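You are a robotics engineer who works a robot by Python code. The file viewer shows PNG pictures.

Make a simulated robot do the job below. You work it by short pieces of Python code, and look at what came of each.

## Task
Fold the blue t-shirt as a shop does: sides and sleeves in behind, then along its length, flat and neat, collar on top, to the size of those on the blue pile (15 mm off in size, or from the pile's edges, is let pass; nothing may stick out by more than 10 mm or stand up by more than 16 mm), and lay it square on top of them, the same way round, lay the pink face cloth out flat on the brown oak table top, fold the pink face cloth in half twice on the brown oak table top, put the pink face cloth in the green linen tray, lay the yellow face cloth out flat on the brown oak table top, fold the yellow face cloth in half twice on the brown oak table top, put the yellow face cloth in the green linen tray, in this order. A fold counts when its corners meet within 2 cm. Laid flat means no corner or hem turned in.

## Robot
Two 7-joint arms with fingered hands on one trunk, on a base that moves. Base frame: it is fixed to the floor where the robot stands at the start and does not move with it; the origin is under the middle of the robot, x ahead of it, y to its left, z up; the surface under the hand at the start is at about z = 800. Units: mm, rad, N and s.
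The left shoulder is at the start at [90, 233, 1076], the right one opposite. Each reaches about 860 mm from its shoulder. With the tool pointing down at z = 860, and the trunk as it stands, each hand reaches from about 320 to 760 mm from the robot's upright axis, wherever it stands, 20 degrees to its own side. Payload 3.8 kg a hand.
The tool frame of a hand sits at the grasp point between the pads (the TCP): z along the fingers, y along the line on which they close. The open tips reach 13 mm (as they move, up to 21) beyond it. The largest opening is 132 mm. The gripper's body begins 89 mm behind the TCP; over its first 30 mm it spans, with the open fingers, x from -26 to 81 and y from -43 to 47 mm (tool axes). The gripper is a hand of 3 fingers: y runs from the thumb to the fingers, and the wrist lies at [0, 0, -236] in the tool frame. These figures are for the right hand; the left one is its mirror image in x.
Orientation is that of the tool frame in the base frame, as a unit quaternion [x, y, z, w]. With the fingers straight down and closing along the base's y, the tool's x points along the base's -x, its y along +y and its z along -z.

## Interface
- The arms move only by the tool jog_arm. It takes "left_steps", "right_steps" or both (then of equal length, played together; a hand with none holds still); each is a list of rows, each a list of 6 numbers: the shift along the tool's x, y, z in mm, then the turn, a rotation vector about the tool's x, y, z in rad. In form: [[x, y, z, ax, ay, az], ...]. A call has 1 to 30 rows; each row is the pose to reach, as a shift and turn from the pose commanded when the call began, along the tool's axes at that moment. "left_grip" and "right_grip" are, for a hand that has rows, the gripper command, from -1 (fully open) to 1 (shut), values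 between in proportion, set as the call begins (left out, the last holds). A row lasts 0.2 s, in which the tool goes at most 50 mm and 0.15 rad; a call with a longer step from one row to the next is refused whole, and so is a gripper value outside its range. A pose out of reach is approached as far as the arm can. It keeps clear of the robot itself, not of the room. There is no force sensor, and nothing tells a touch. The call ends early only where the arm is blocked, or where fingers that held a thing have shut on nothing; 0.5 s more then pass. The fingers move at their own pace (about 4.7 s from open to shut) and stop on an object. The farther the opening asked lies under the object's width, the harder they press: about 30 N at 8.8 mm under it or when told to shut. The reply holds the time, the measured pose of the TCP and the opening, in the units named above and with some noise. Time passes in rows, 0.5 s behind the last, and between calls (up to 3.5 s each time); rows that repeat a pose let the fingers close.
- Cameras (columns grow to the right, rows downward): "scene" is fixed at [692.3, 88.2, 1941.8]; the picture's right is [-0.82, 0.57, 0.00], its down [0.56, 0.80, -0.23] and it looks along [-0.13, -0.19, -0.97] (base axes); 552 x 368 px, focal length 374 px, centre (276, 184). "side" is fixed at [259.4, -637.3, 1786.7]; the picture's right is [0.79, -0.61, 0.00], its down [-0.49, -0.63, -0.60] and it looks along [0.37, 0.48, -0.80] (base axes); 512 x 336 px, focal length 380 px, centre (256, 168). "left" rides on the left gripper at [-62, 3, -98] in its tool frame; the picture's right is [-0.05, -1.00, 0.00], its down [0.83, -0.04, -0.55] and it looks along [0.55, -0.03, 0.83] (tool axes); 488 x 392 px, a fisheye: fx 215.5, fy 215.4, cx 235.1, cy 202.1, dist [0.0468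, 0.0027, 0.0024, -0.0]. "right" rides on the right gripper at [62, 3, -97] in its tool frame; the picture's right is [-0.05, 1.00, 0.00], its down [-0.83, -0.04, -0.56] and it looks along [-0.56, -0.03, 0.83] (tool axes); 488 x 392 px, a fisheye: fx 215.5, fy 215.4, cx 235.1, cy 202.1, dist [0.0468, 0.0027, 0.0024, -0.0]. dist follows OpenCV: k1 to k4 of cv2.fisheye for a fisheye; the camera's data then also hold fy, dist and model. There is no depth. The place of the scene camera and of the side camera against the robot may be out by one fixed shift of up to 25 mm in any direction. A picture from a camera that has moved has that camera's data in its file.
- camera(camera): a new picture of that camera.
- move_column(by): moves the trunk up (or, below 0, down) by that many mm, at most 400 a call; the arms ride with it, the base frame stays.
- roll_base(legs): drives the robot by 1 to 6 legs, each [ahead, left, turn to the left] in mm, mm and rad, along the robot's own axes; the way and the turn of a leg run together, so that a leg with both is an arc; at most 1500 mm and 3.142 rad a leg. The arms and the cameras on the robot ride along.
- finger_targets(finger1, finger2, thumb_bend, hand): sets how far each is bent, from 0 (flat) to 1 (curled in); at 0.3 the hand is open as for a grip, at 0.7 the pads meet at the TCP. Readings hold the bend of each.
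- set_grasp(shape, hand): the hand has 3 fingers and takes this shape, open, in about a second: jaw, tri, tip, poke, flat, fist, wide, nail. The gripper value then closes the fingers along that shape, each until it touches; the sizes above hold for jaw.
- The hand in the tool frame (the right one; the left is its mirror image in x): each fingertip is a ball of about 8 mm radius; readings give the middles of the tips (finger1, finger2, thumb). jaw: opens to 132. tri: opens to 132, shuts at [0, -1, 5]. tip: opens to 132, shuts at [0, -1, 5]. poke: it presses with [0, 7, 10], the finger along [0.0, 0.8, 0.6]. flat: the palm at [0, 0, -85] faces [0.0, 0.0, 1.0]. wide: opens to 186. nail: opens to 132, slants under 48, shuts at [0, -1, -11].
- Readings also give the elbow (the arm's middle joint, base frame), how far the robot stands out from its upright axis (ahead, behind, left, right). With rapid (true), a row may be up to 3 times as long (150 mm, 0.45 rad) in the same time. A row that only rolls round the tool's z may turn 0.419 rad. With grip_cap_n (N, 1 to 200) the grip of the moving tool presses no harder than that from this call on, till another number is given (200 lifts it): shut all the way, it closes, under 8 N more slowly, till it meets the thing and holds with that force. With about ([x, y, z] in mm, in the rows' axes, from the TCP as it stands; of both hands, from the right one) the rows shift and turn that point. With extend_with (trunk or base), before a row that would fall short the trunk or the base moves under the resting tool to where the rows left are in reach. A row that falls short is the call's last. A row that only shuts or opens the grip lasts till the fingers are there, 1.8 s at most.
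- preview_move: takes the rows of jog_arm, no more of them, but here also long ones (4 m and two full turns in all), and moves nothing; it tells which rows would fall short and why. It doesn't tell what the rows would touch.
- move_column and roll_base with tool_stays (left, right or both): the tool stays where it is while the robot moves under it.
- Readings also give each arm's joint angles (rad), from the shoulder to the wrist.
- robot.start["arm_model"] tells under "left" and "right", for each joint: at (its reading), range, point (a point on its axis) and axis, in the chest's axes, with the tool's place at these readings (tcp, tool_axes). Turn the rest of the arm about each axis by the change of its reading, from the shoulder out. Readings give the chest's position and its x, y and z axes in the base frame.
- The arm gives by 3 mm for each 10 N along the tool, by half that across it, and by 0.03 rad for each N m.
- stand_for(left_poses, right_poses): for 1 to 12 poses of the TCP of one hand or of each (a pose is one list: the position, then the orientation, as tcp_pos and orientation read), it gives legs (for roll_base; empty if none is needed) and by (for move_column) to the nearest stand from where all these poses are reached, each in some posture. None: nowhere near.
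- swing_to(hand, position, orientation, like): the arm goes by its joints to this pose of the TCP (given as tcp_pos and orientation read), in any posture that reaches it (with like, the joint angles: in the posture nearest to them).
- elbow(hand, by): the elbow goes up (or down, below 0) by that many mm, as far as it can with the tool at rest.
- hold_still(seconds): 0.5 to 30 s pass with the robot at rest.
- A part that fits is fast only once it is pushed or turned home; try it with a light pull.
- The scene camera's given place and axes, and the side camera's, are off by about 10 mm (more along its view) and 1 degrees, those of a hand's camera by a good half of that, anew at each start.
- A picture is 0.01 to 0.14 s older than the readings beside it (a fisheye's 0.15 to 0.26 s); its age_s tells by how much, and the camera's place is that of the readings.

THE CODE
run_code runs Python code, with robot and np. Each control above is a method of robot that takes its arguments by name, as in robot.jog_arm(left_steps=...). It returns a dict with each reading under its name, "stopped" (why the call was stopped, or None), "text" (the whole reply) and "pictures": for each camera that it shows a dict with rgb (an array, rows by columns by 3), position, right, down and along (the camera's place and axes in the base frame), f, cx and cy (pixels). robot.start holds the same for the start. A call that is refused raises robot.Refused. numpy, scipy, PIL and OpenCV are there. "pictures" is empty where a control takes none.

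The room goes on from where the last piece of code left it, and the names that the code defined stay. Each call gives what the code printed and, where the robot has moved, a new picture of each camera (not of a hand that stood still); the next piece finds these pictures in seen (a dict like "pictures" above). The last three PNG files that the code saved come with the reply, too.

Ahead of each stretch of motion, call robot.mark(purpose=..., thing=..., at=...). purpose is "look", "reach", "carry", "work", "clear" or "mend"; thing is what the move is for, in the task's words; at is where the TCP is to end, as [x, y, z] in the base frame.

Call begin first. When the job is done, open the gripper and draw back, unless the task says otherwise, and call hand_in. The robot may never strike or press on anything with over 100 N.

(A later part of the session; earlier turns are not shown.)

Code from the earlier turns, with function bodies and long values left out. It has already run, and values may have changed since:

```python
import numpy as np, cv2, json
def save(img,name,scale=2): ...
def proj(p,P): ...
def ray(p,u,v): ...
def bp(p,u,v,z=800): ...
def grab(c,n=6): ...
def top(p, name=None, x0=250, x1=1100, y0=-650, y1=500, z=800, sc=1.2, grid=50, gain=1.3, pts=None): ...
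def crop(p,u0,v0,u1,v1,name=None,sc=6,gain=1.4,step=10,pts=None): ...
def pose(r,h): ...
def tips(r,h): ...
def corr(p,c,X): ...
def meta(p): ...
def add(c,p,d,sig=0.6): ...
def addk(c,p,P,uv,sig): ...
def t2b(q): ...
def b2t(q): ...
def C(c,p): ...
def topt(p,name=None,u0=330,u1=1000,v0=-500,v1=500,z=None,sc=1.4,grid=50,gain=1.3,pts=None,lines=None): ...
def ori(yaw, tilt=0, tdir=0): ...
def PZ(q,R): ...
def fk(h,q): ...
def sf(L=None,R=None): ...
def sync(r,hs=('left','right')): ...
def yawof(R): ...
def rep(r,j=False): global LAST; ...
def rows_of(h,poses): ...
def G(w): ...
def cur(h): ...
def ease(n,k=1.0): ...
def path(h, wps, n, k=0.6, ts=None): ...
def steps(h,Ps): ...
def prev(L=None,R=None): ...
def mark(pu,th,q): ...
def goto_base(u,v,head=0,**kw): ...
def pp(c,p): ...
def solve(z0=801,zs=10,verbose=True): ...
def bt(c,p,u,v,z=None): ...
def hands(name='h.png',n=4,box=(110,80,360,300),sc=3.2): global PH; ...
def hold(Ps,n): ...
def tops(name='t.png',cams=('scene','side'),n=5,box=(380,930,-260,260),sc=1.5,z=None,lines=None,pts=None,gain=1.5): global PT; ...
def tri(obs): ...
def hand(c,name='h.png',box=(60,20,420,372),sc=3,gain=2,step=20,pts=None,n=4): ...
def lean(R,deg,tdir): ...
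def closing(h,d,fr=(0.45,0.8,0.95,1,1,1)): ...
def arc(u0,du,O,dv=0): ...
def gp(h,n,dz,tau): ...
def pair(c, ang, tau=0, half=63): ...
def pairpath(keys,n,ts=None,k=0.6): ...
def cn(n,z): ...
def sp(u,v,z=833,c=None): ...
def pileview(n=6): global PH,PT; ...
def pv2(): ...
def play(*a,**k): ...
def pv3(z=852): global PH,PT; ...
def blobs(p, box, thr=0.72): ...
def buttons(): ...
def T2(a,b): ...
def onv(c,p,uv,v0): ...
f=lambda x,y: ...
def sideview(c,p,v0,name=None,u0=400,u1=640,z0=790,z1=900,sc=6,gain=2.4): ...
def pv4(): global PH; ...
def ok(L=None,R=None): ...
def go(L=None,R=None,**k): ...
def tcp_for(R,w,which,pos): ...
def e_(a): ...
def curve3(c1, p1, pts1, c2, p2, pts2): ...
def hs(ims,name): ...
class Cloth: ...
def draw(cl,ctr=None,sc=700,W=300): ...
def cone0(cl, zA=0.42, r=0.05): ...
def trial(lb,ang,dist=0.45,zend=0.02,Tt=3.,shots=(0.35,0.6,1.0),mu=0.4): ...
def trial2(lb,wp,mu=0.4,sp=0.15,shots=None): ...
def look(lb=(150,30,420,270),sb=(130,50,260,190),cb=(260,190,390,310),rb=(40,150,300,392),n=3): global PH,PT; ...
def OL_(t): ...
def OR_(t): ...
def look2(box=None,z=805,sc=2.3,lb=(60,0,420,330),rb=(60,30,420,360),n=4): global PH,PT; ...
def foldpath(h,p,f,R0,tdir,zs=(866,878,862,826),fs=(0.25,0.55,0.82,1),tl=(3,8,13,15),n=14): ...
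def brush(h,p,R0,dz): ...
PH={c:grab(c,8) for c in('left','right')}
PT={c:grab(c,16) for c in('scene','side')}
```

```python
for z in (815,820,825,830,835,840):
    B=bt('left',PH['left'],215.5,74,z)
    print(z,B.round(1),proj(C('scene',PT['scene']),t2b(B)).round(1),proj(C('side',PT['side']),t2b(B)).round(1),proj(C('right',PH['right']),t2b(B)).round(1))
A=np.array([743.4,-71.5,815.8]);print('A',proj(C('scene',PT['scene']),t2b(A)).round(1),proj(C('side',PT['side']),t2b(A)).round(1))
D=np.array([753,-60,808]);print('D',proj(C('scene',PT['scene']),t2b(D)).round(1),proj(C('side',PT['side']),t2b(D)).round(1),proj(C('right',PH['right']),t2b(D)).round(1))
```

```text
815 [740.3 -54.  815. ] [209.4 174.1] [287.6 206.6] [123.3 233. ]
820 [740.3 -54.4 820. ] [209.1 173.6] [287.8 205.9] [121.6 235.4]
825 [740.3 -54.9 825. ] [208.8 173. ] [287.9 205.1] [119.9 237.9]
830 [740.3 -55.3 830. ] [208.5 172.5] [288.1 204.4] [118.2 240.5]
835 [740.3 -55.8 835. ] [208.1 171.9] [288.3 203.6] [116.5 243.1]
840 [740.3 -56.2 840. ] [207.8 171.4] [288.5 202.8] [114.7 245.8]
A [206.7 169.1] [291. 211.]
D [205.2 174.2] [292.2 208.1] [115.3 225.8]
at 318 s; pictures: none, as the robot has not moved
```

```python
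R0=ori(115,14,115)
th=lambda p:tcp_for(R0,48,'thumb',p)
L=path('left',[(th((722,-45,862)),R0),(th((729,-47,831)),None),(th((737,-52,826.5)),None),(th((739,-54,823.3)),None)],10,ts=(0,4,6.5,8.5,10))
L=hold(L,3)
print([p.round(1) for p,_ in L])
mark('work','smooth down the top corner of the pink face cloth',L[-1][0])
r=go(L,None)
PH={c:grab(c,3) for c in('left','right')}
hs([crop(PH['left'],100,40,400,300,None,sc=3.3,gain=1.6,step=20),crop(PH['right'],40,150,300,392,None,sc=3.3,gain=2.1,step=20)],'h.png')
```

```text
[array([689.3, -55.1, 893.9]), array([693.7, -43.7, 892. ]), array([699.9, -29.3, 887.1]), array([706.6, -18. , 878. ]), array([711.9, -17.3, 861.1]), array([716.1, -18.9, 842.6]), array([722. , -22.5, 839.5]), array([724.6, -24.5, 837.5]), array([725.6, -25.4, 836.1]), array([725.9, -25.9, 835.2]), array([725.9, -25.9, 835.2]), array([725.9, -25.9, 835.2]), array([725.9, -25.9, 835.2])]
step left (np.float64(19.039252033137842), 0.1809938597633648)
left hand would fall short: row 3, 4, 5, 6, 7, 8, 9, 10, 11, 12, 13 (row 3: the arm is stretched; short by 8.0 mm and 0.07 rad; no clear posture reaches the last pose from here; it does with the base 71.0 mm ahead and -71.0 to the left; it does with the tool turned by [-0.524, -0.087, 0.0] rad about the base axes; with extend_with the robot looks for a place from which the rows are in reach)
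left fingertips at the last pose, as now bent (base frame): [[698.0, -190.0, 837.0], [674.0, -194.0, 837.0], [696.0, -255.0, 823.0]]
Traceback (most recent call last):
  File "code154", line 7, in <module>
    r=go(L,None)
  File "code99", line 14, in go
    raise RuntimeError('out of reach')
RuntimeError: out of reach
at 318 s; pictures: scene, side
```

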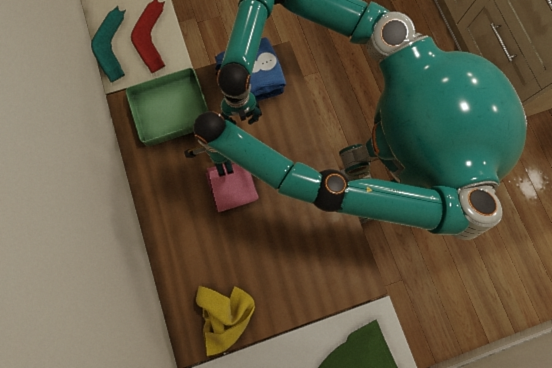

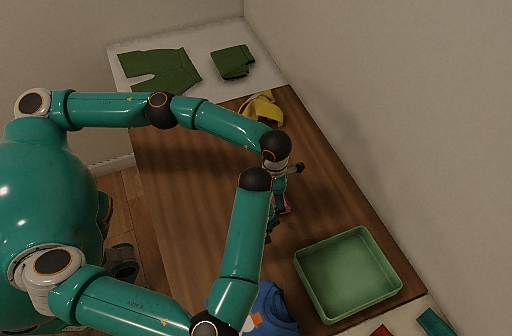

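```python
PT={c:grab(c,6) for c in('scene','side')}
hs([topt(C('scene',PT['scene']),None,-1100,500,-1100,1100,z=0,sc=0.42,grid=100,gain=1.8),topt(C('scene',robot.start['pictures']['scene']),None,-1100,500,-1100,1100,z=0,sc=0.42,grid=100,gain=1.8)],'t.png')
R0=ori(87.5,20,-90)
th=lambda p:tcp_for(R0,48,'fingers',p)
L=path('left',[(th((717,-43,860)),R0),(th((719,-46,832)),None),(th((725,-52,827)),None),(th((727,-54,823.5)),None)],10,ts=(0,4,6.5,8.5,10))
L=hold(L,3)
print([p.round(1) for p,_ in L]); print(ok(L,None))
```

```text
[array([691. , -64.4, 893.9]), array([697.8, -65.9, 892.1]), array([706.6, -68. , 887.7]), array([714.2, -70.5, 879.4]), array([716.5, -72.5, 864.3]), array([717.7, -74.4, 847.4]), array([722. , -78.7, 843.9]), array([724.3, -81. , 841.7]), array([725.2, -81.9, 840.1]), array([725.6, -82.3, 839.1]), array([725.6, -82.3, 839.1]), array([725.6, -82.3, 839.1]), array([725.6, -82.3, 839.1])]
True
at 318 s; pictures: scene, side, t.png
```

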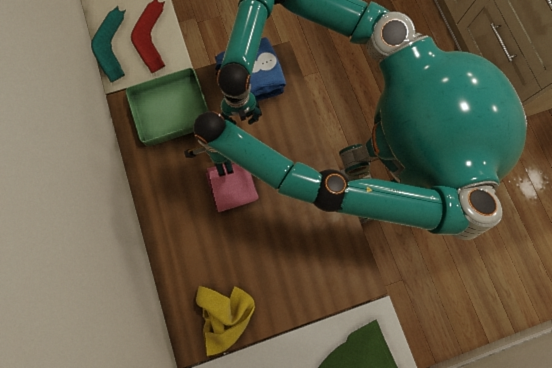

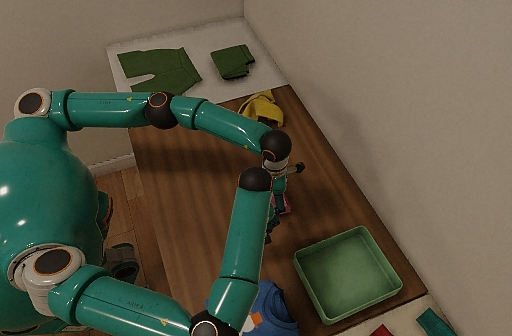

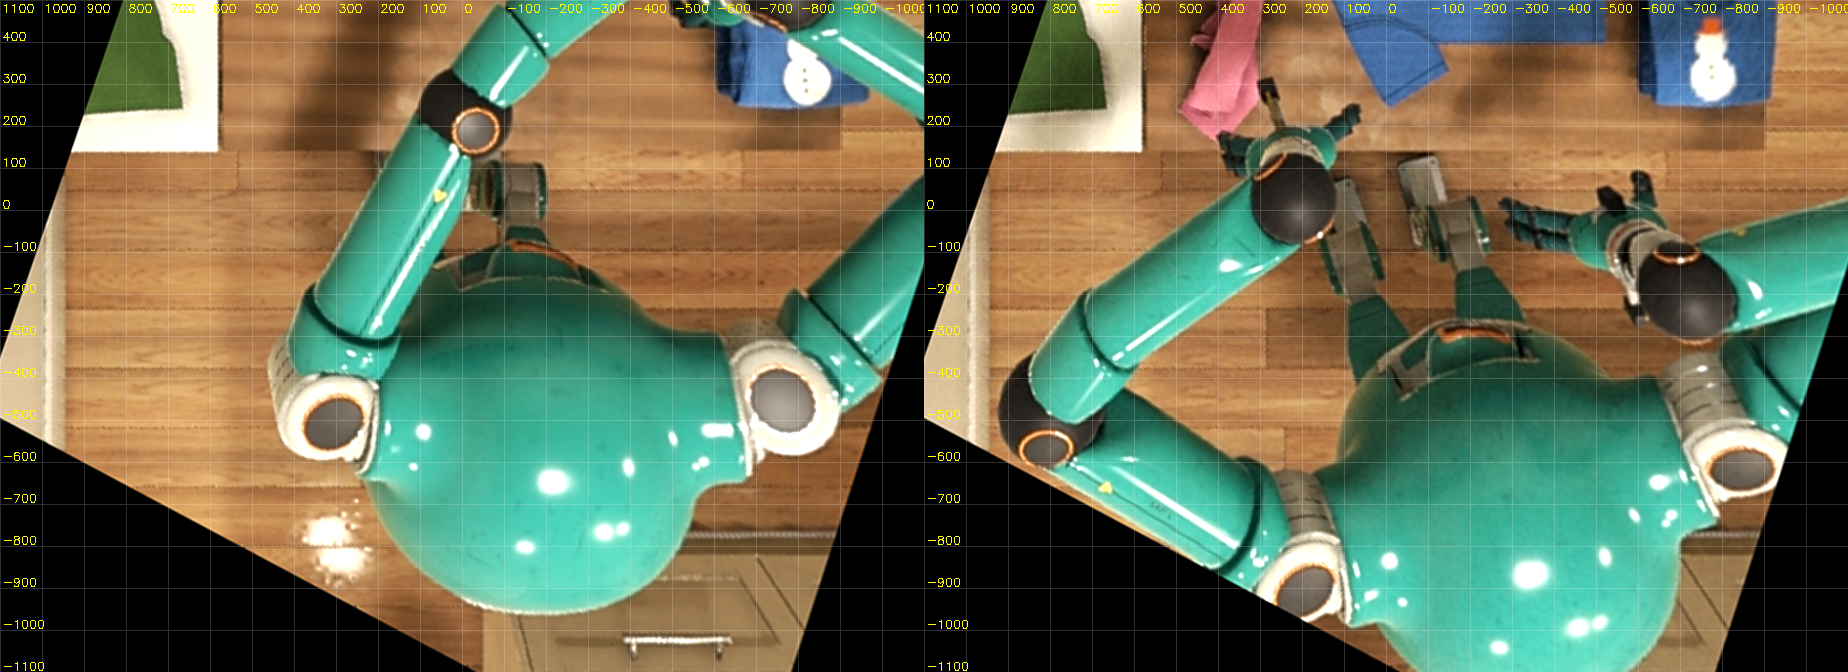

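```python
mark('work','smooth down the top corner of the pink face cloth',L[-1][0])
r=go(L,None)
P1={c:grab(c,2) for c in('left','right')}
p,Rr=cur('left')
L=path('left',[(p+[0,2,18],None),(np.array([712,-20,878.]),ori(87.5,10,-40))],7)
mark('clear','pink face cloth',L[-1][0])
r=go(L,None)
PH={c:grab(c,5) for c in('left','right')}
hs([crop(P1['left'],100,60,300,260,None,sc=4.5,gain=1.6,step=20),crop(P1['right'],80,170,280,370,None,sc=4.5,gain=2.1,step=20)],'t.png')
hs([crop(PH['left'],100,40,400,300,None,sc=3.3,gain=1.6,step=20),crop(PH['right'],40,150,300,392,None,sc=3.3,gain=2.1,step=20)],'h.png')
```

```text
left uvz [726.1 -82.3 838.4] err [ 0.5  0.  -0.7] rot err 0.003 yaw 87.3 w 48.3 tips y [ 31.9  32.2 -33.4] z [5.  4.3 3.7]
right uvz [ 600.9 -150.5  904.5] err [ 0.9 -0.5 -0.5] rot err 0.005 yaw -179.8 w 30.8 tips y [ 22.4  22.7 -24.4] z [5.  5.3 3.7]
t 320.8 base [98. 58.] head -0.4 chest [ 141.5   59.  1067.9]
left uvz [713.1 -19.6 876.8] err [ 1.1  0.4 -1.2] rot err 0.003 yaw 87.1 w 48.3 tips y [ 31.9  32.2 -33.4] z [5.  4.3 3.7]
right uvz [ 601.  -150.7  904.4] err [ 1.  -0.7 -0.6] rot err 0.005 yaw -179.8 w 30.8 tips y [ 22.4  22.7 -24.4] z [5.  5.3 3.7]
t 322.7 base [97.9 57.9] head -0.4 chest [ 141.7   59.  1067.8]
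at 323 s; pictures: scene, left, side, t.png, h.png
```

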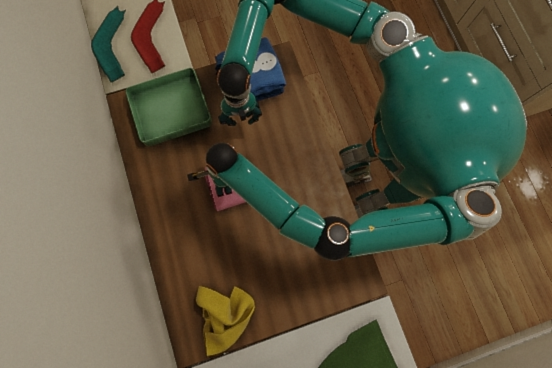

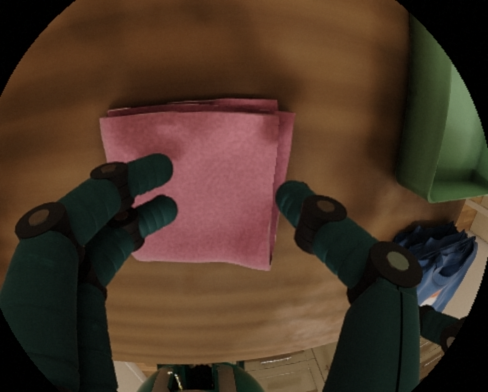

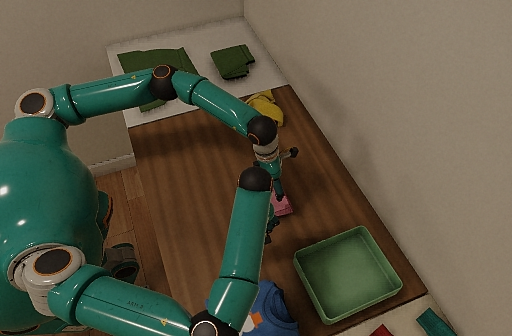

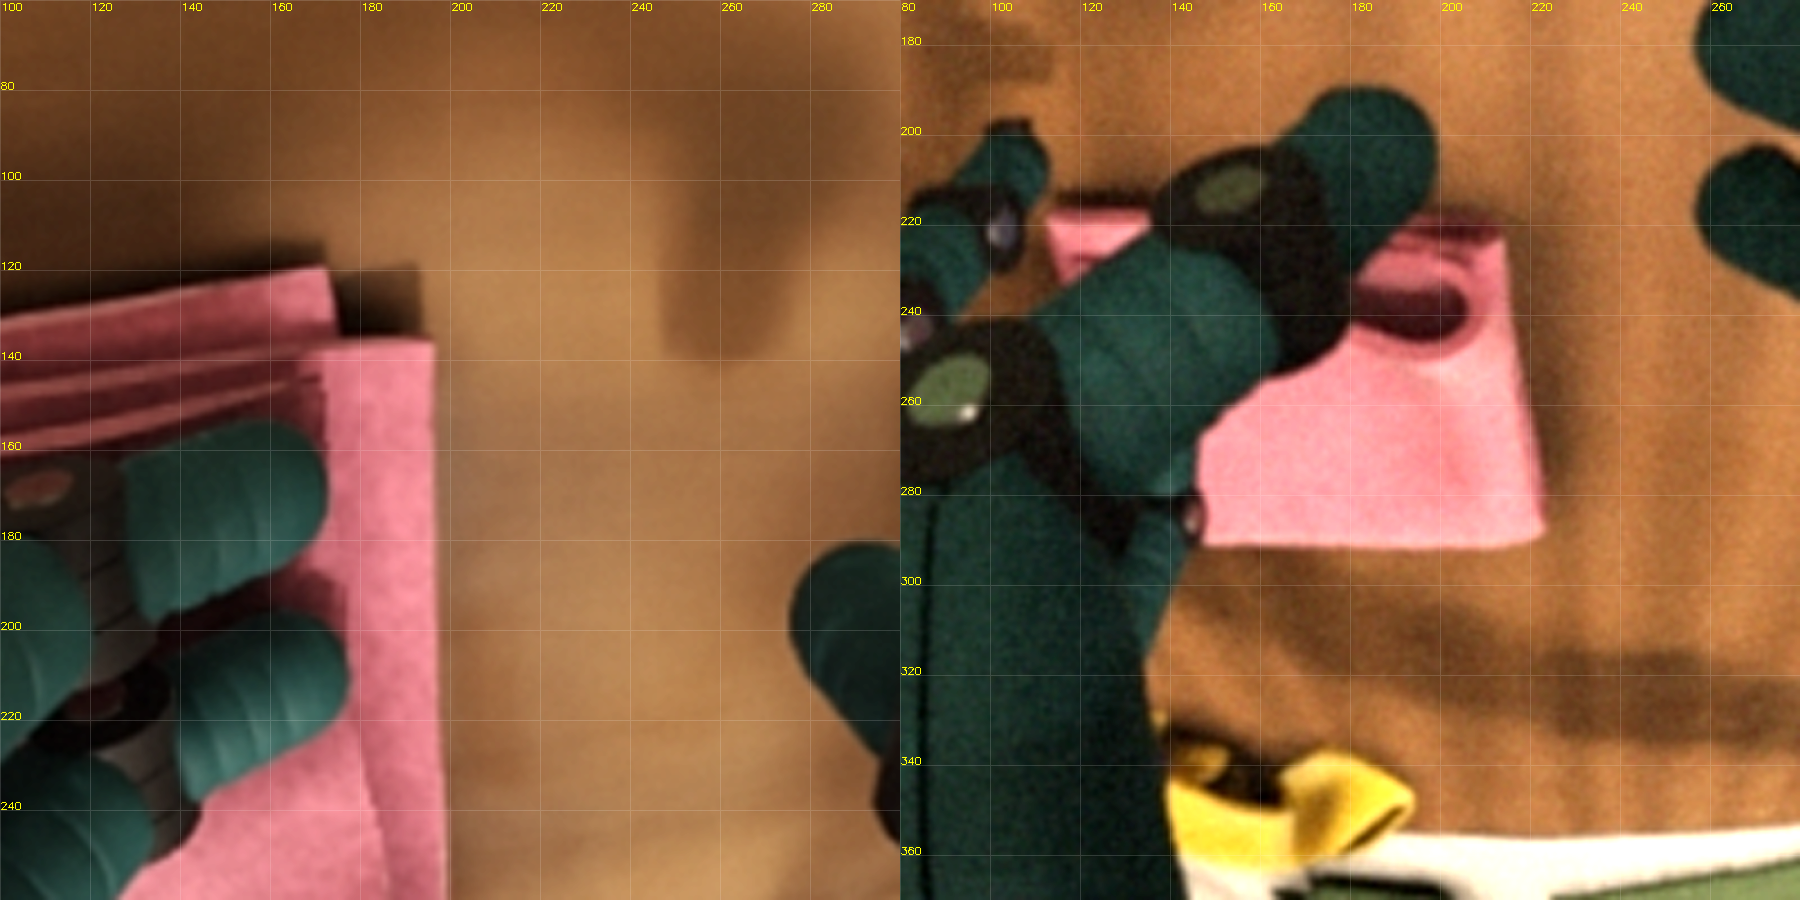

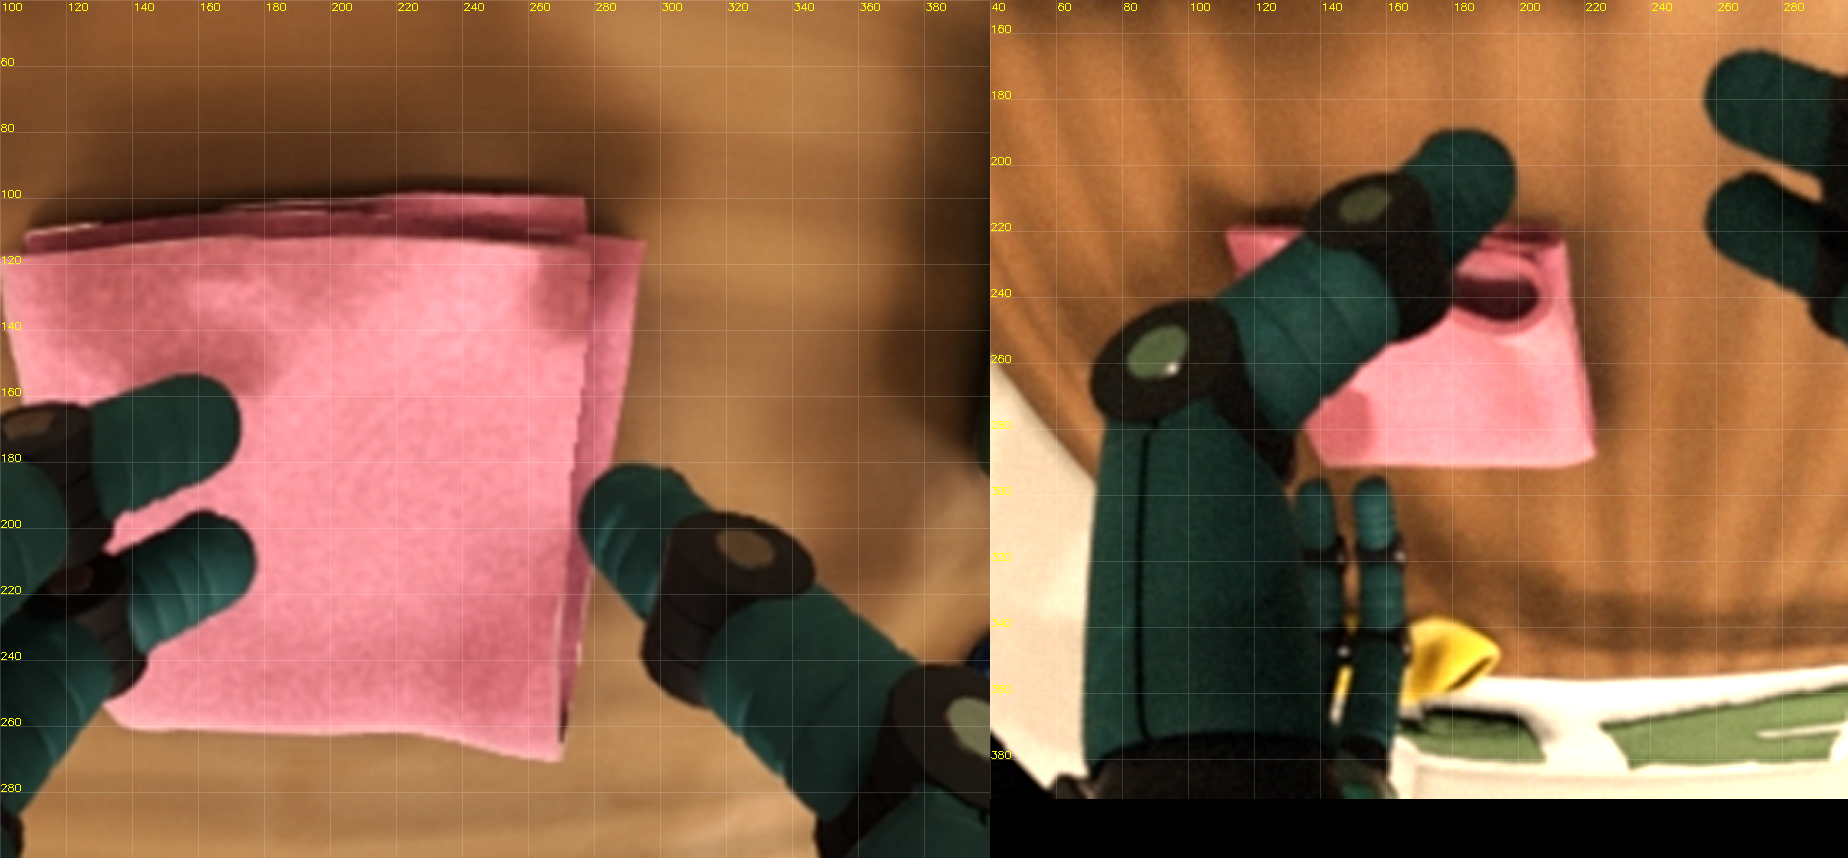

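```python
PH={c:grab(c,8) for c in('left','right')}
hs([crop(PH['left'],230,80,310,150,None,sc=11,gain=1.7,step=10),crop(PH['left'],90,85,250,135,None,sc=6,gain=1.9,step=10)],'h.png')
print('A',T2((295,113),(111.5,219.5)))
for nm,px,z in (('A',(295,113),814),('B',(278.5,115.5),819),('D',(277,100),809),('near right',(269.5,270.5),835),('near left',(138,260),822),('far left',(100,118),825)): print(nm,bt('left',PH['left'],*px,z).round(1))
```

```text
A [748.8 -75.6 815. ]
A [749.1 -76.3 814. ]
B [746.9 -62.1 819. ]
D [757.9 -63.6 809. ]
near right [620.2 -60.3 835. ]
near left [628.9  57.3 822. ]
far left [752.3  60.6 825. ]
at 323 s; pictures: h.png
```

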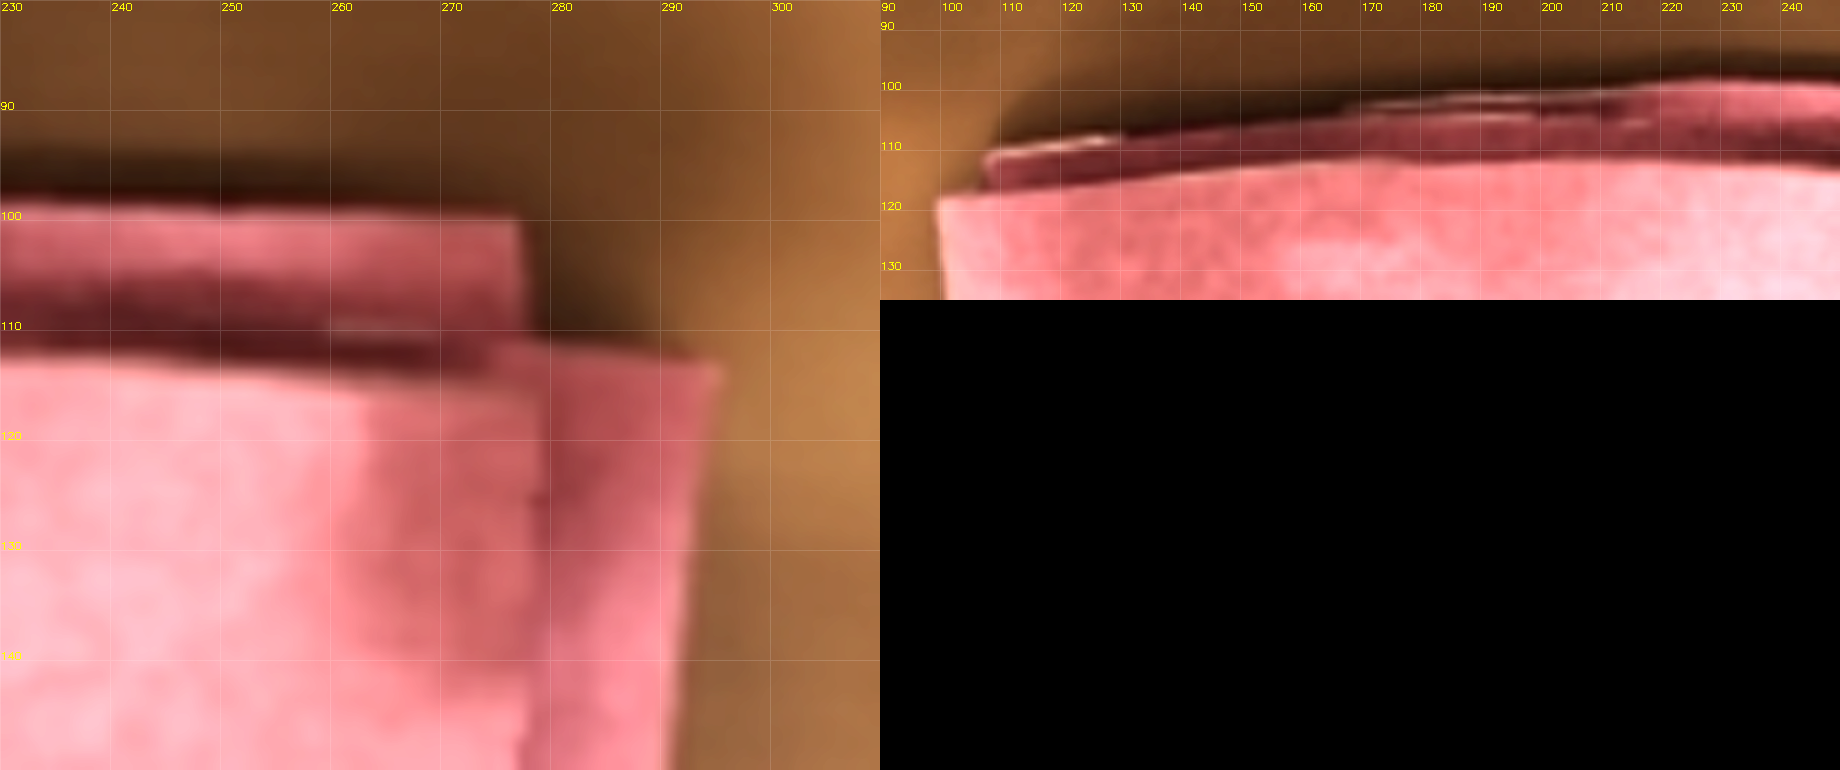

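```python
R0=ori(88,0,0)
L=hold(path('left',[((716,-20,846),R0),((716,-20,826),None)],7),1)
mark('reach','folded pink face cloth',L[-1][0])
r=go(L,None)
PH={c:grab(c,3) for c in('left',)}
crop(PH['left'],60,40,420,330,'h.png',sc=3,gain=1.6,step=20);
```

```text
left uvz [716.  -20.1 826.1] err [ 0.  -0.1  0.1] rot err 0.003 yaw 87.8 w 48.1 tips y [ 31.9  32.2 -33.4] z [5.  4.3 3.7]
right uvz [ 600.8 -150.6  904.6] err [ 0.8 -0.6 -0.4] rot err 0.005 yaw -179.8 w 30.8 tips y [ 22.4  22.7 -24.4] z [5.  5.3 3.7]
t 324.4 base [98. 58.] head -0.4 chest [ 141.3   59.  1067.9]
at 324 s; pictures: scene, left, side, h.png
```

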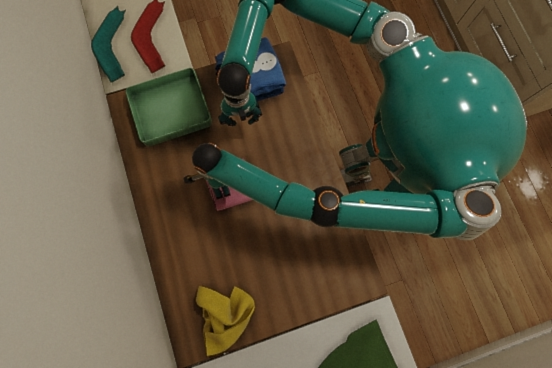

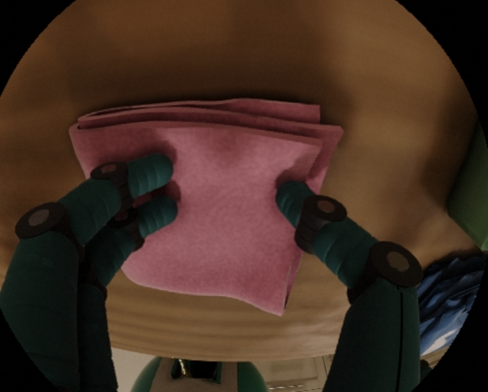

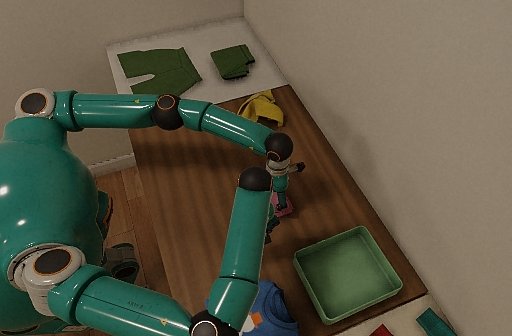

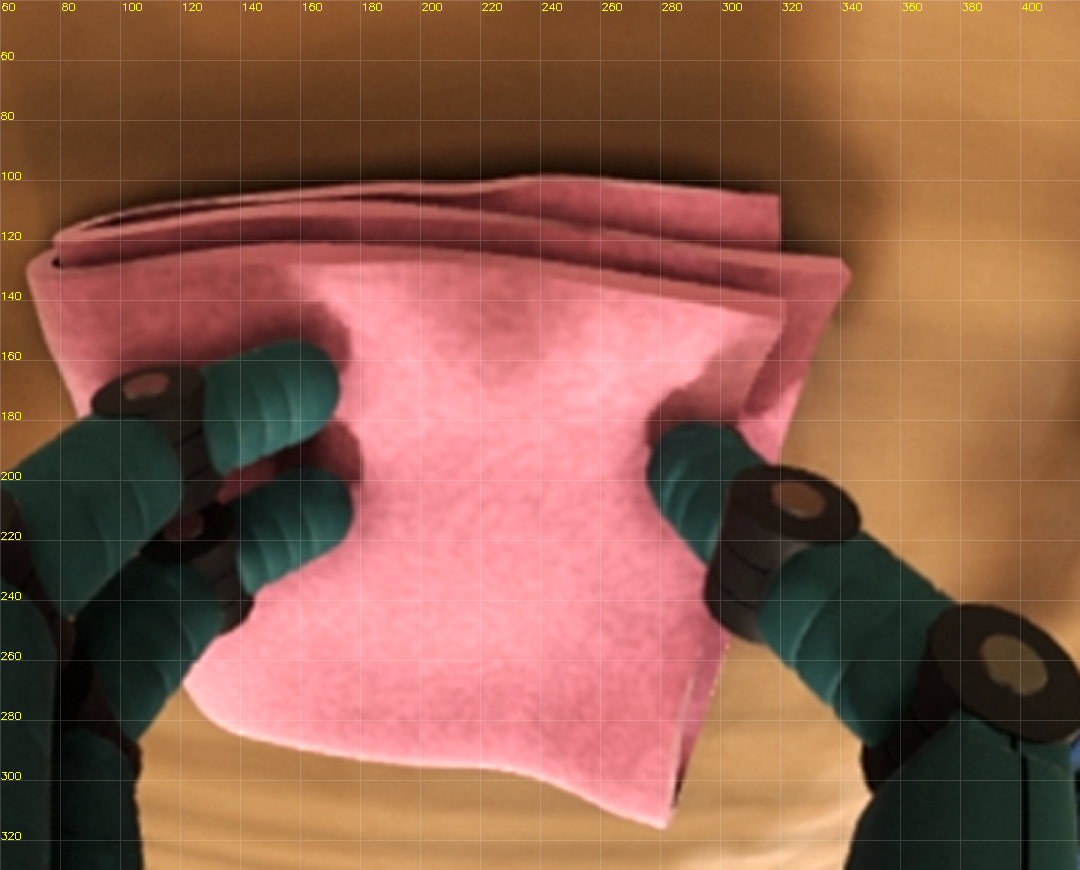

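```python
L=path('left',[((714,-20,825.1),None),((691,-20,825.0),None)],5,ts=(0,1.5,5))
mark('carry','pink face cloth: slide it to the table edge to grip it',(405,-20,825))
r=go(L,None)
P1=PH
PH={c:grab(c,3) for c in('left',)}
hs([crop(P1['left'],60,80,360,330,None,sc=3,gain=1.6,step=20),crop(PH['left'],60,80,360,330,None,sc=3,gain=1.6,step=20)],'h.png')
```

```text
left uvz [692.2 -19.4 826.3] err [1.2 0.6 1.3] rot err 0.007 yaw 87.8 w 46.5 tips y [ 31.4  32.3 -33.4] z [6.2 5.2 3.7]
right uvz [ 600.9 -150.7  904.5] err [ 0.9 -0.7 -0.5] rot err 0.005 yaw -179.8 w 30.8 tips y [ 22.4  22.7 -24.4] z [5.  5.3 3.7]
t 325.9 base [98. 58.] head -0.4 chest [ 141.6   58.9 1067.9]
at 326 s; pictures: scene, left, side, h.png
```

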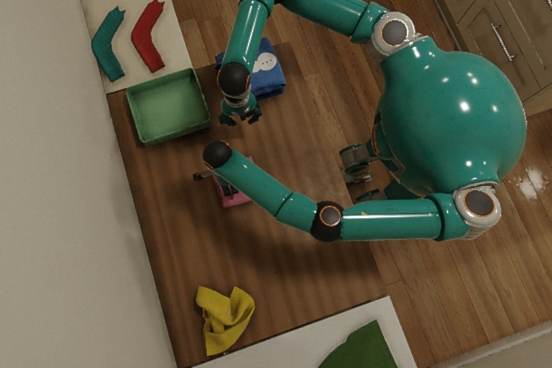

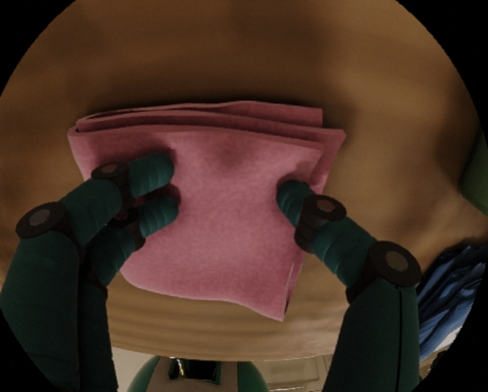

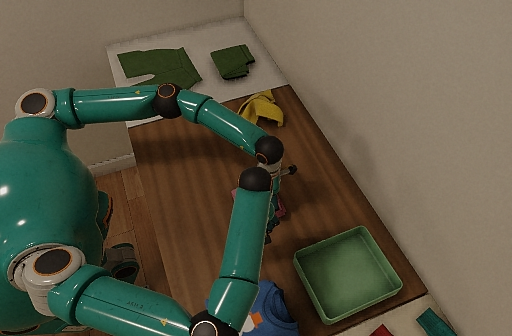

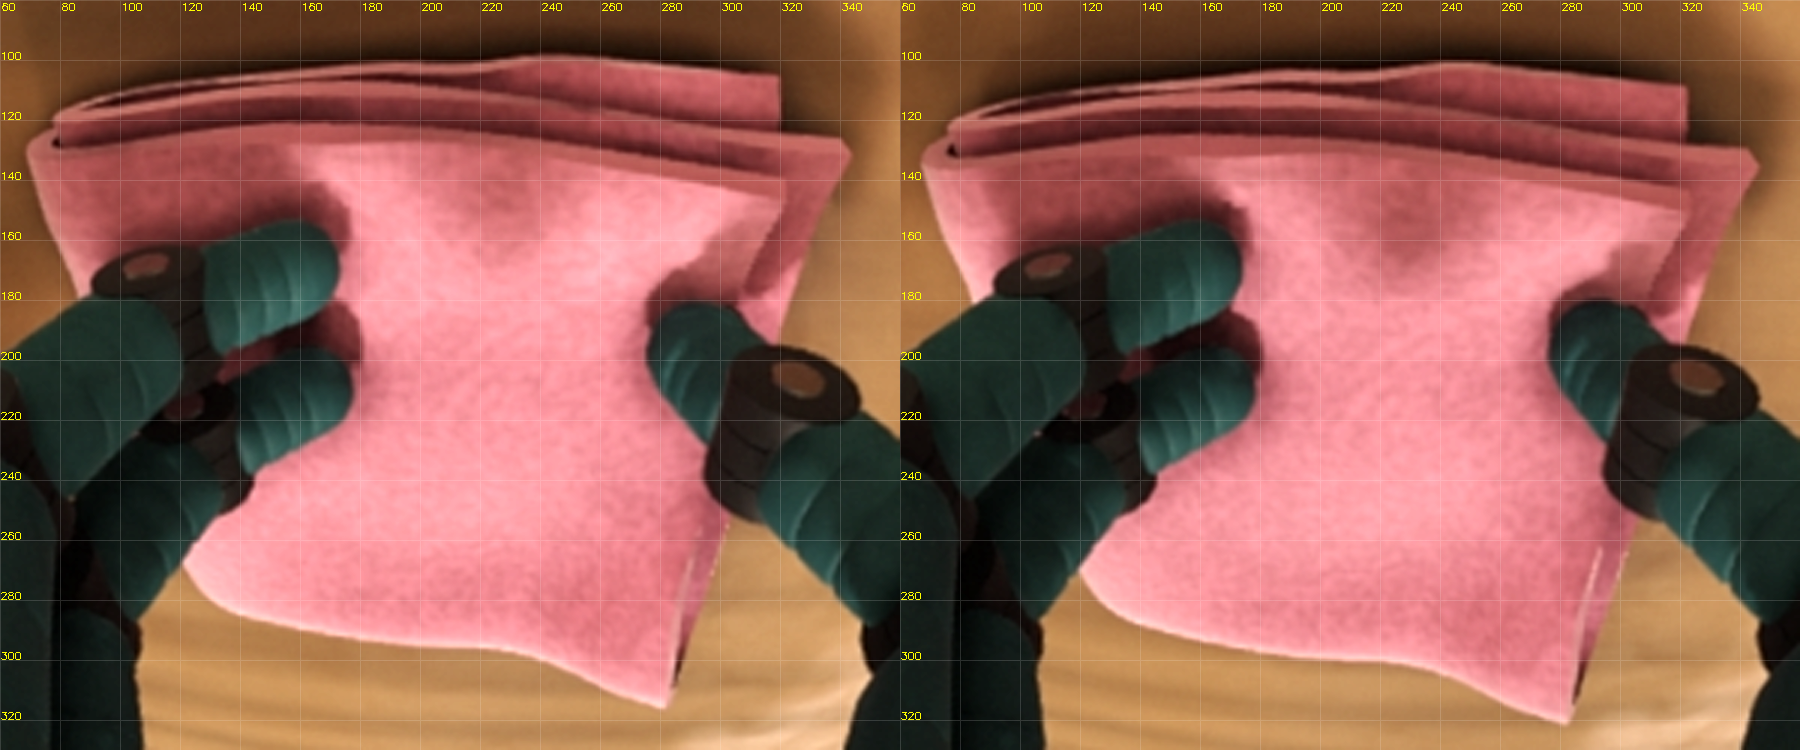

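```python
for px in((140,288),(200,298),(240,303),(282,320)): print(px,[bt('left',PH['left'],*px,z).round(0) for z in (820,830,840)])
for px in((120,360),(200,362),(300,357)): print('table',bt('left',PH['left'],*px,800).round(0))
r=goto_base(-196,58,head=-0.4)
PH={c:grab(c,4) for c in('left','right')}; PT={c:grab(c,6) for c in('scene','side')}
hs([crop(PH['left'],40,60,400,360,None,sc=2.6,gain=1.6,step=20),crop(PH['right'],0,100,400,392,None,sc=2.4,gain=2,step=20)],'h.png')
hs([topt(C(c,PT[c]),None,260,500,-140,140,z=815,sc=3,grid=20,gain=1.6) for c in('scene','side')],'t.png')
```

```text
(140, 288) [array([600.,  51., 820.]), array([616.,  43., 830.]), array([632.,  34., 840.])]
(200, 298) [array([593.,   2., 820.]), array([610.,  -1., 830.]), array([626.,  -4., 840.])]
(240, 303) [array([587., -30., 820.]), array([604., -30., 830.]), array([621., -29., 840.])]
(282, 320) [array([552., -71., 820.]), array([573., -66., 830.]), array([594., -61., 840.])]
table [233. 233. 800.]
table [321.  34. 800.]
table [ 345. -144.  800.]
left uvz [395.4 -21.  826.2] err [0. 0. 0.] rot err 0.000 yaw 87.7 w 48.3 tips y [ 31.9  31.9 -33.4] z [5.  5.7 3.7]
   q [2.11, 0.3, -1.47, 0.83, -1.43, 1.48, -0.62] elbow [ 207.   210.9 1085.9]
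right uvz [ 303.7 -151.9  904.9] err [0. 0. 0.] rot err 0.000 yaw -179.9 w 30.8 tips y [ 22.4  22.7 -24.4] z [5.  5.3 3.7]
   q [1.85, 1.24, -1.1, 1.85, 1.7, -1.68, -2.1] elbow [ 129.3 -392.6 1105. ]
t 336.1 base [-197.2   60.7] head -0.5 chest [-155.5   58.7 1068. ]
at 336 s; pictures: scene, right, left, side, h.png, t.png
```

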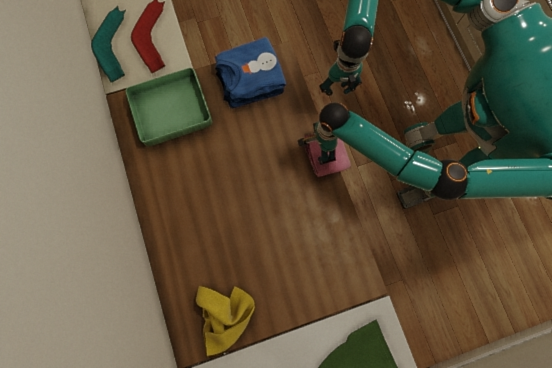

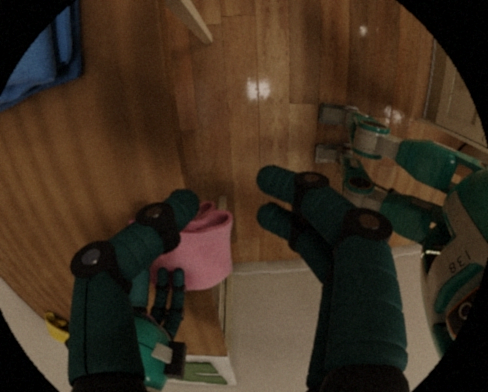

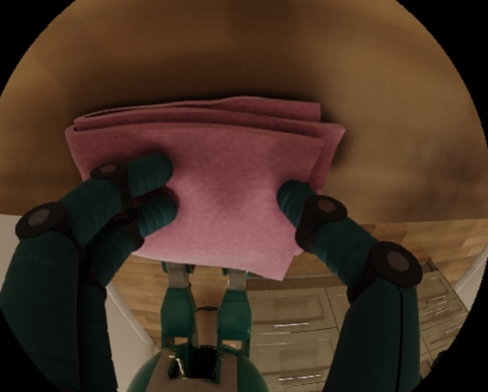

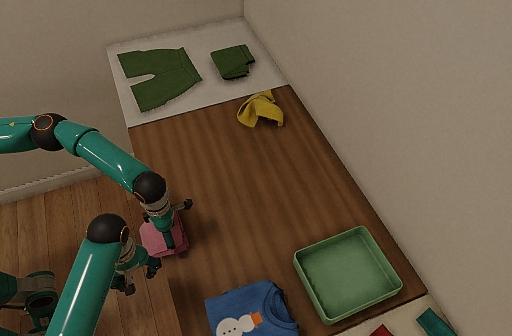

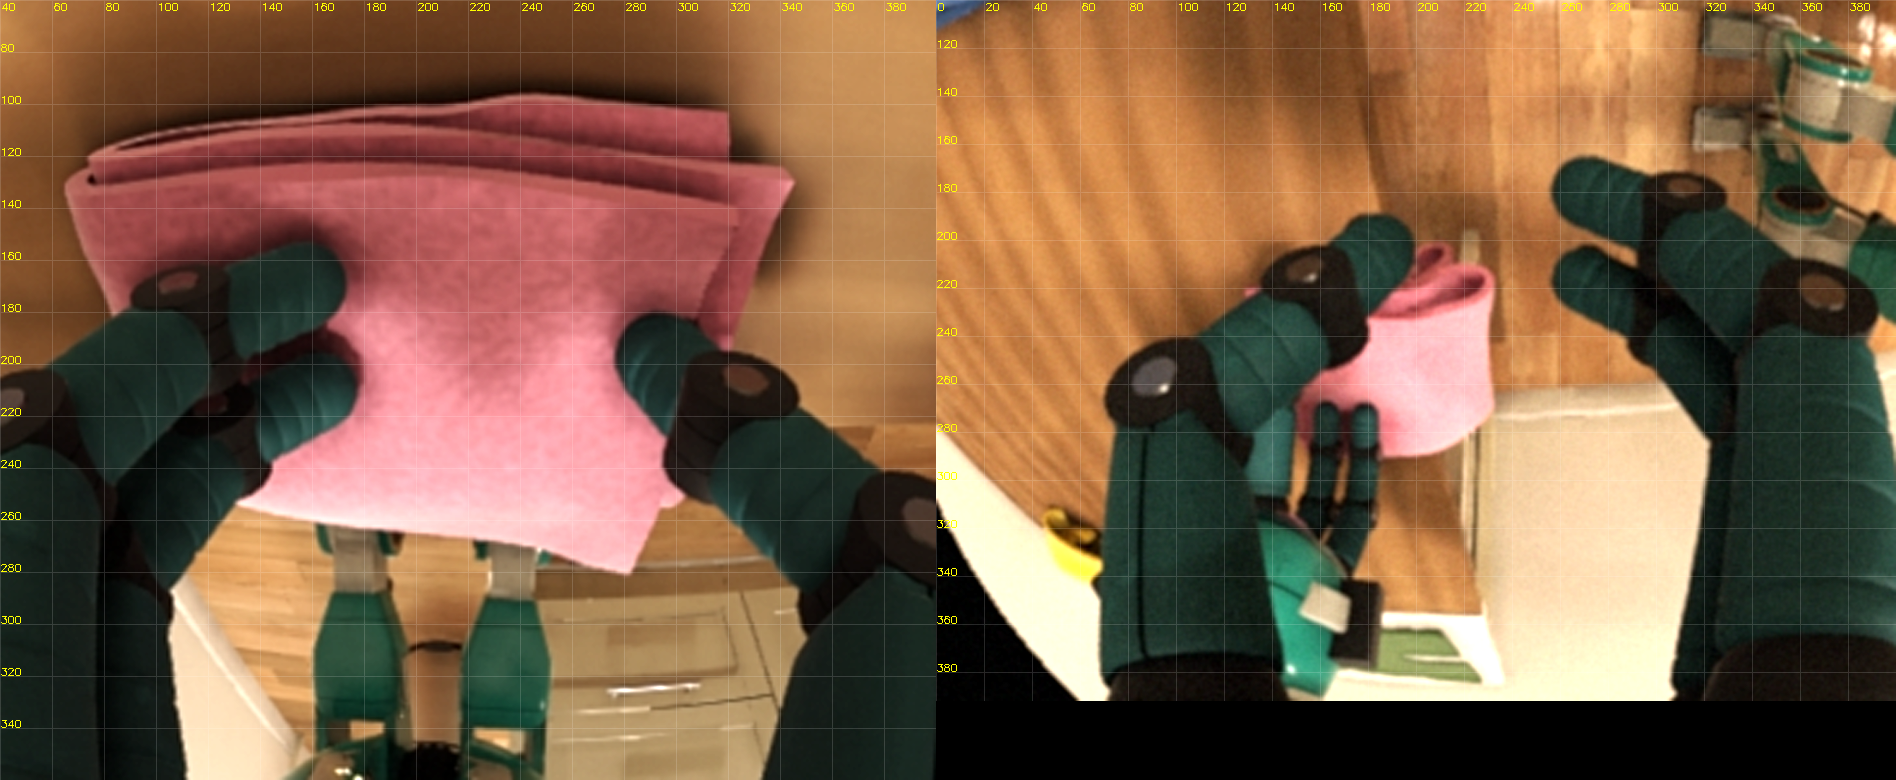

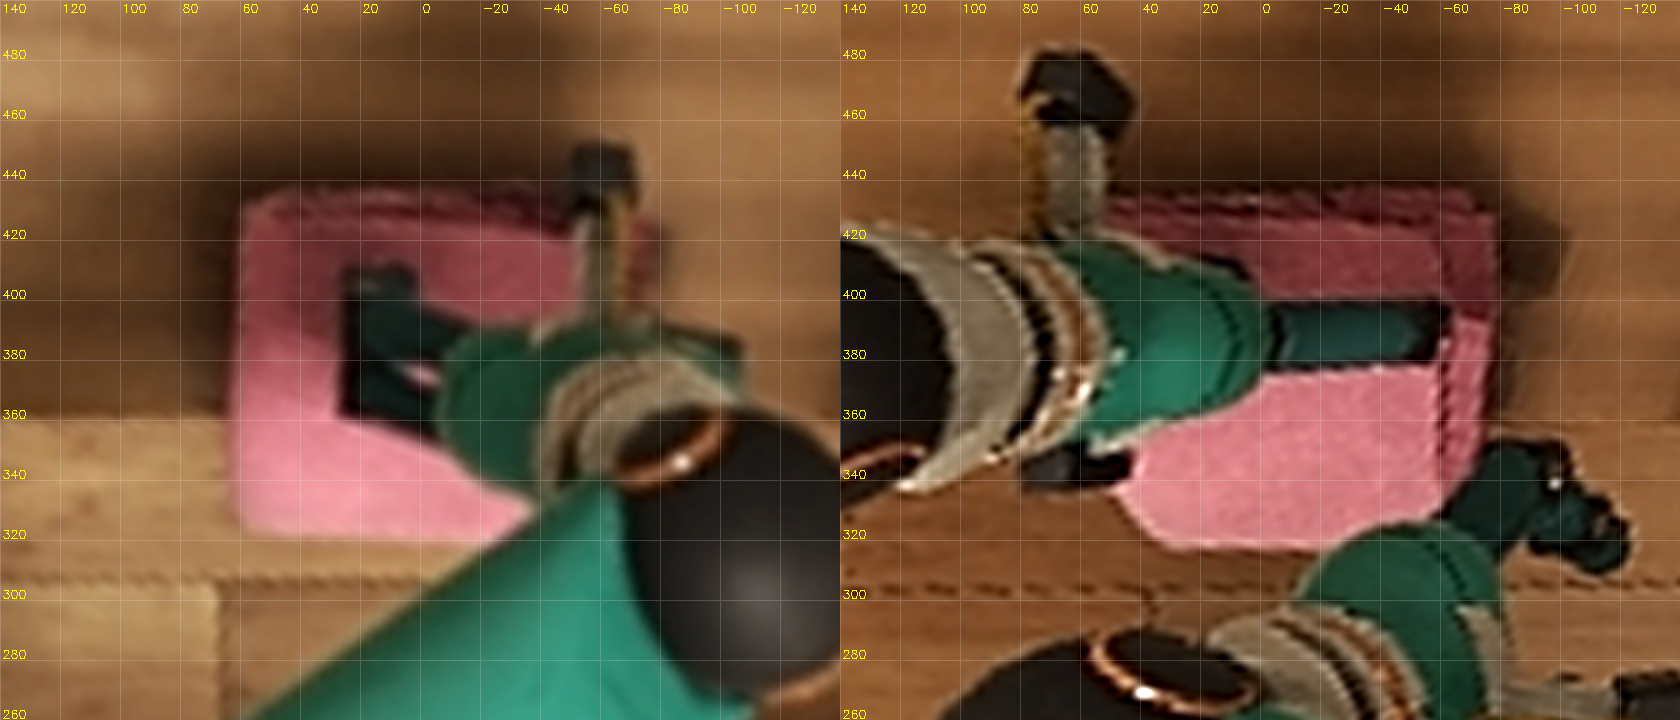

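```python
print('upper',T2((281,279),(231,216)))
print('lower',T2((301,252),(213,206)),T2((301,252),(209,202)))
for px in((10,214),(350,224),(470,219)): print('table',bt('left',PH['left'],*px,800).round(0))
for px in((183,170),(180,130),(222,345)): print('table R',bt('right',PH['right'],*px,800).round(0))
hs([crop(PH['left'],240,200,340,300,None,sc=8,gain=1.6,step=10),crop(PH['right'],170,185,250,295,None,sc=8,gain=2,step=10)],'h.png')
```

```text
upper [307.7 -66.3 807.3]
lower [328.7 -78.5 799.6] [330.9 -80.6 798.7]
table [357. 197. 800.]
table [ 357. -111.  800.]
table [ 358. -270.  800.]
table R [ 355. -125.  800.]
table R [ 351. -167.  800.]
table R [362. 362. 800.]
at 336 s; pictures: h.png
```

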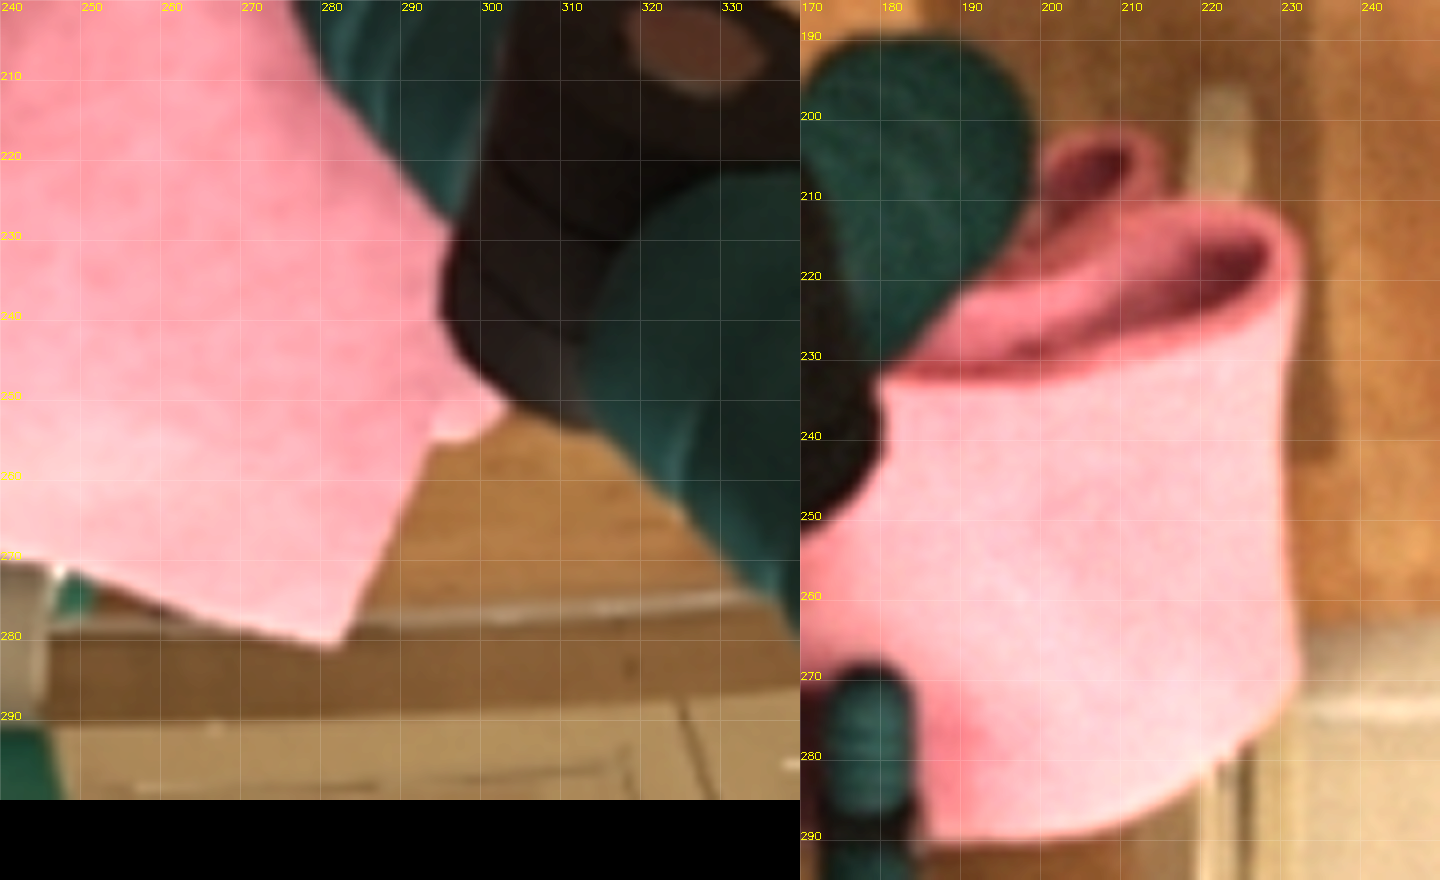

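```python
RG=ori(180,75,0)
R=path('right',[((275,-105,880),ori(180,32,0)),((262,-30,826),ori(180,64,0)),((275,-5,807),RG)],15,k=0.45)
p,Rl=cur('left'); p=p+[0,0,-1.0]
L=path('left',[(p+[-1,0,0],None),(p+[-11,0,0],None)],8,ts=(0,1,4)); L=hold(L,7)
print(ok(L,R)); 
R2=path(R[-1],[((343,-5,806),None)],6)
mark('reach','overhanging edge of the folded pink face cloth',(343,-5,806))
r=go(L,R,wr=60)
PH={c:grab(c,4) for c in('left','right')}
hs([crop(PH['left'],40,60,400,360,None,sc=2.6,gain=1.6,step=20),crop(PH['right'],60,60,420,360,None,sc=2.6,gain=2,step=20)],'h.png')
```

```text
right hand would fall short: row 9, 10, 11, 12, 13 (row 9: joint 4, 6 at its end (1 is at the shoulder); short by 18.0 mm and 0.105 rad; another posture of the arm reaches the last pose; with extend_with the robot looks for a place from which the rows are in reach)
left fingertips at the last pose, as now bent (base frame): [[386.0, -99.0, 820.0], [363.0, -92.0, 820.0], [354.0, -157.0, 821.0]]
right fingertips at the last pose, as now bent (base frame): [[259.0, -91.0, 783.0], [266.0, -68.0, 783.0], [273.0, -83.0, 829.0]]
False
right hand would fall short: row 9, 10, 11, 12, 13 (row 9: joint 4, 6 at its end (1 is at the shoulder); short by 18.0 mm and 0.105 rad; another posture of the arm reaches the last pose; with extend_with the robot looks for a place from which the rows are in reach)
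left fingertips at the last pose, as now bent (base frame): [[386.0, -99.0, 820.0], [363.0, -92.0, 820.0], [354.0, -157.0, 821.0]]
right fingertips at the last pose, as now bent (base frame): [[259.0, -91.0, 783.0], [266.0, -68.0, 783.0], [273.0, -83.0, 829.0]]
Traceback (most recent call last):
  File "code162", line 8, in <module>
    r=go(L,R,wr=60)
  File "code99", line 14, in go
    raise RuntimeError('out of reach')
RuntimeError: out of reach
at 336 s; pictures: scene, side
```

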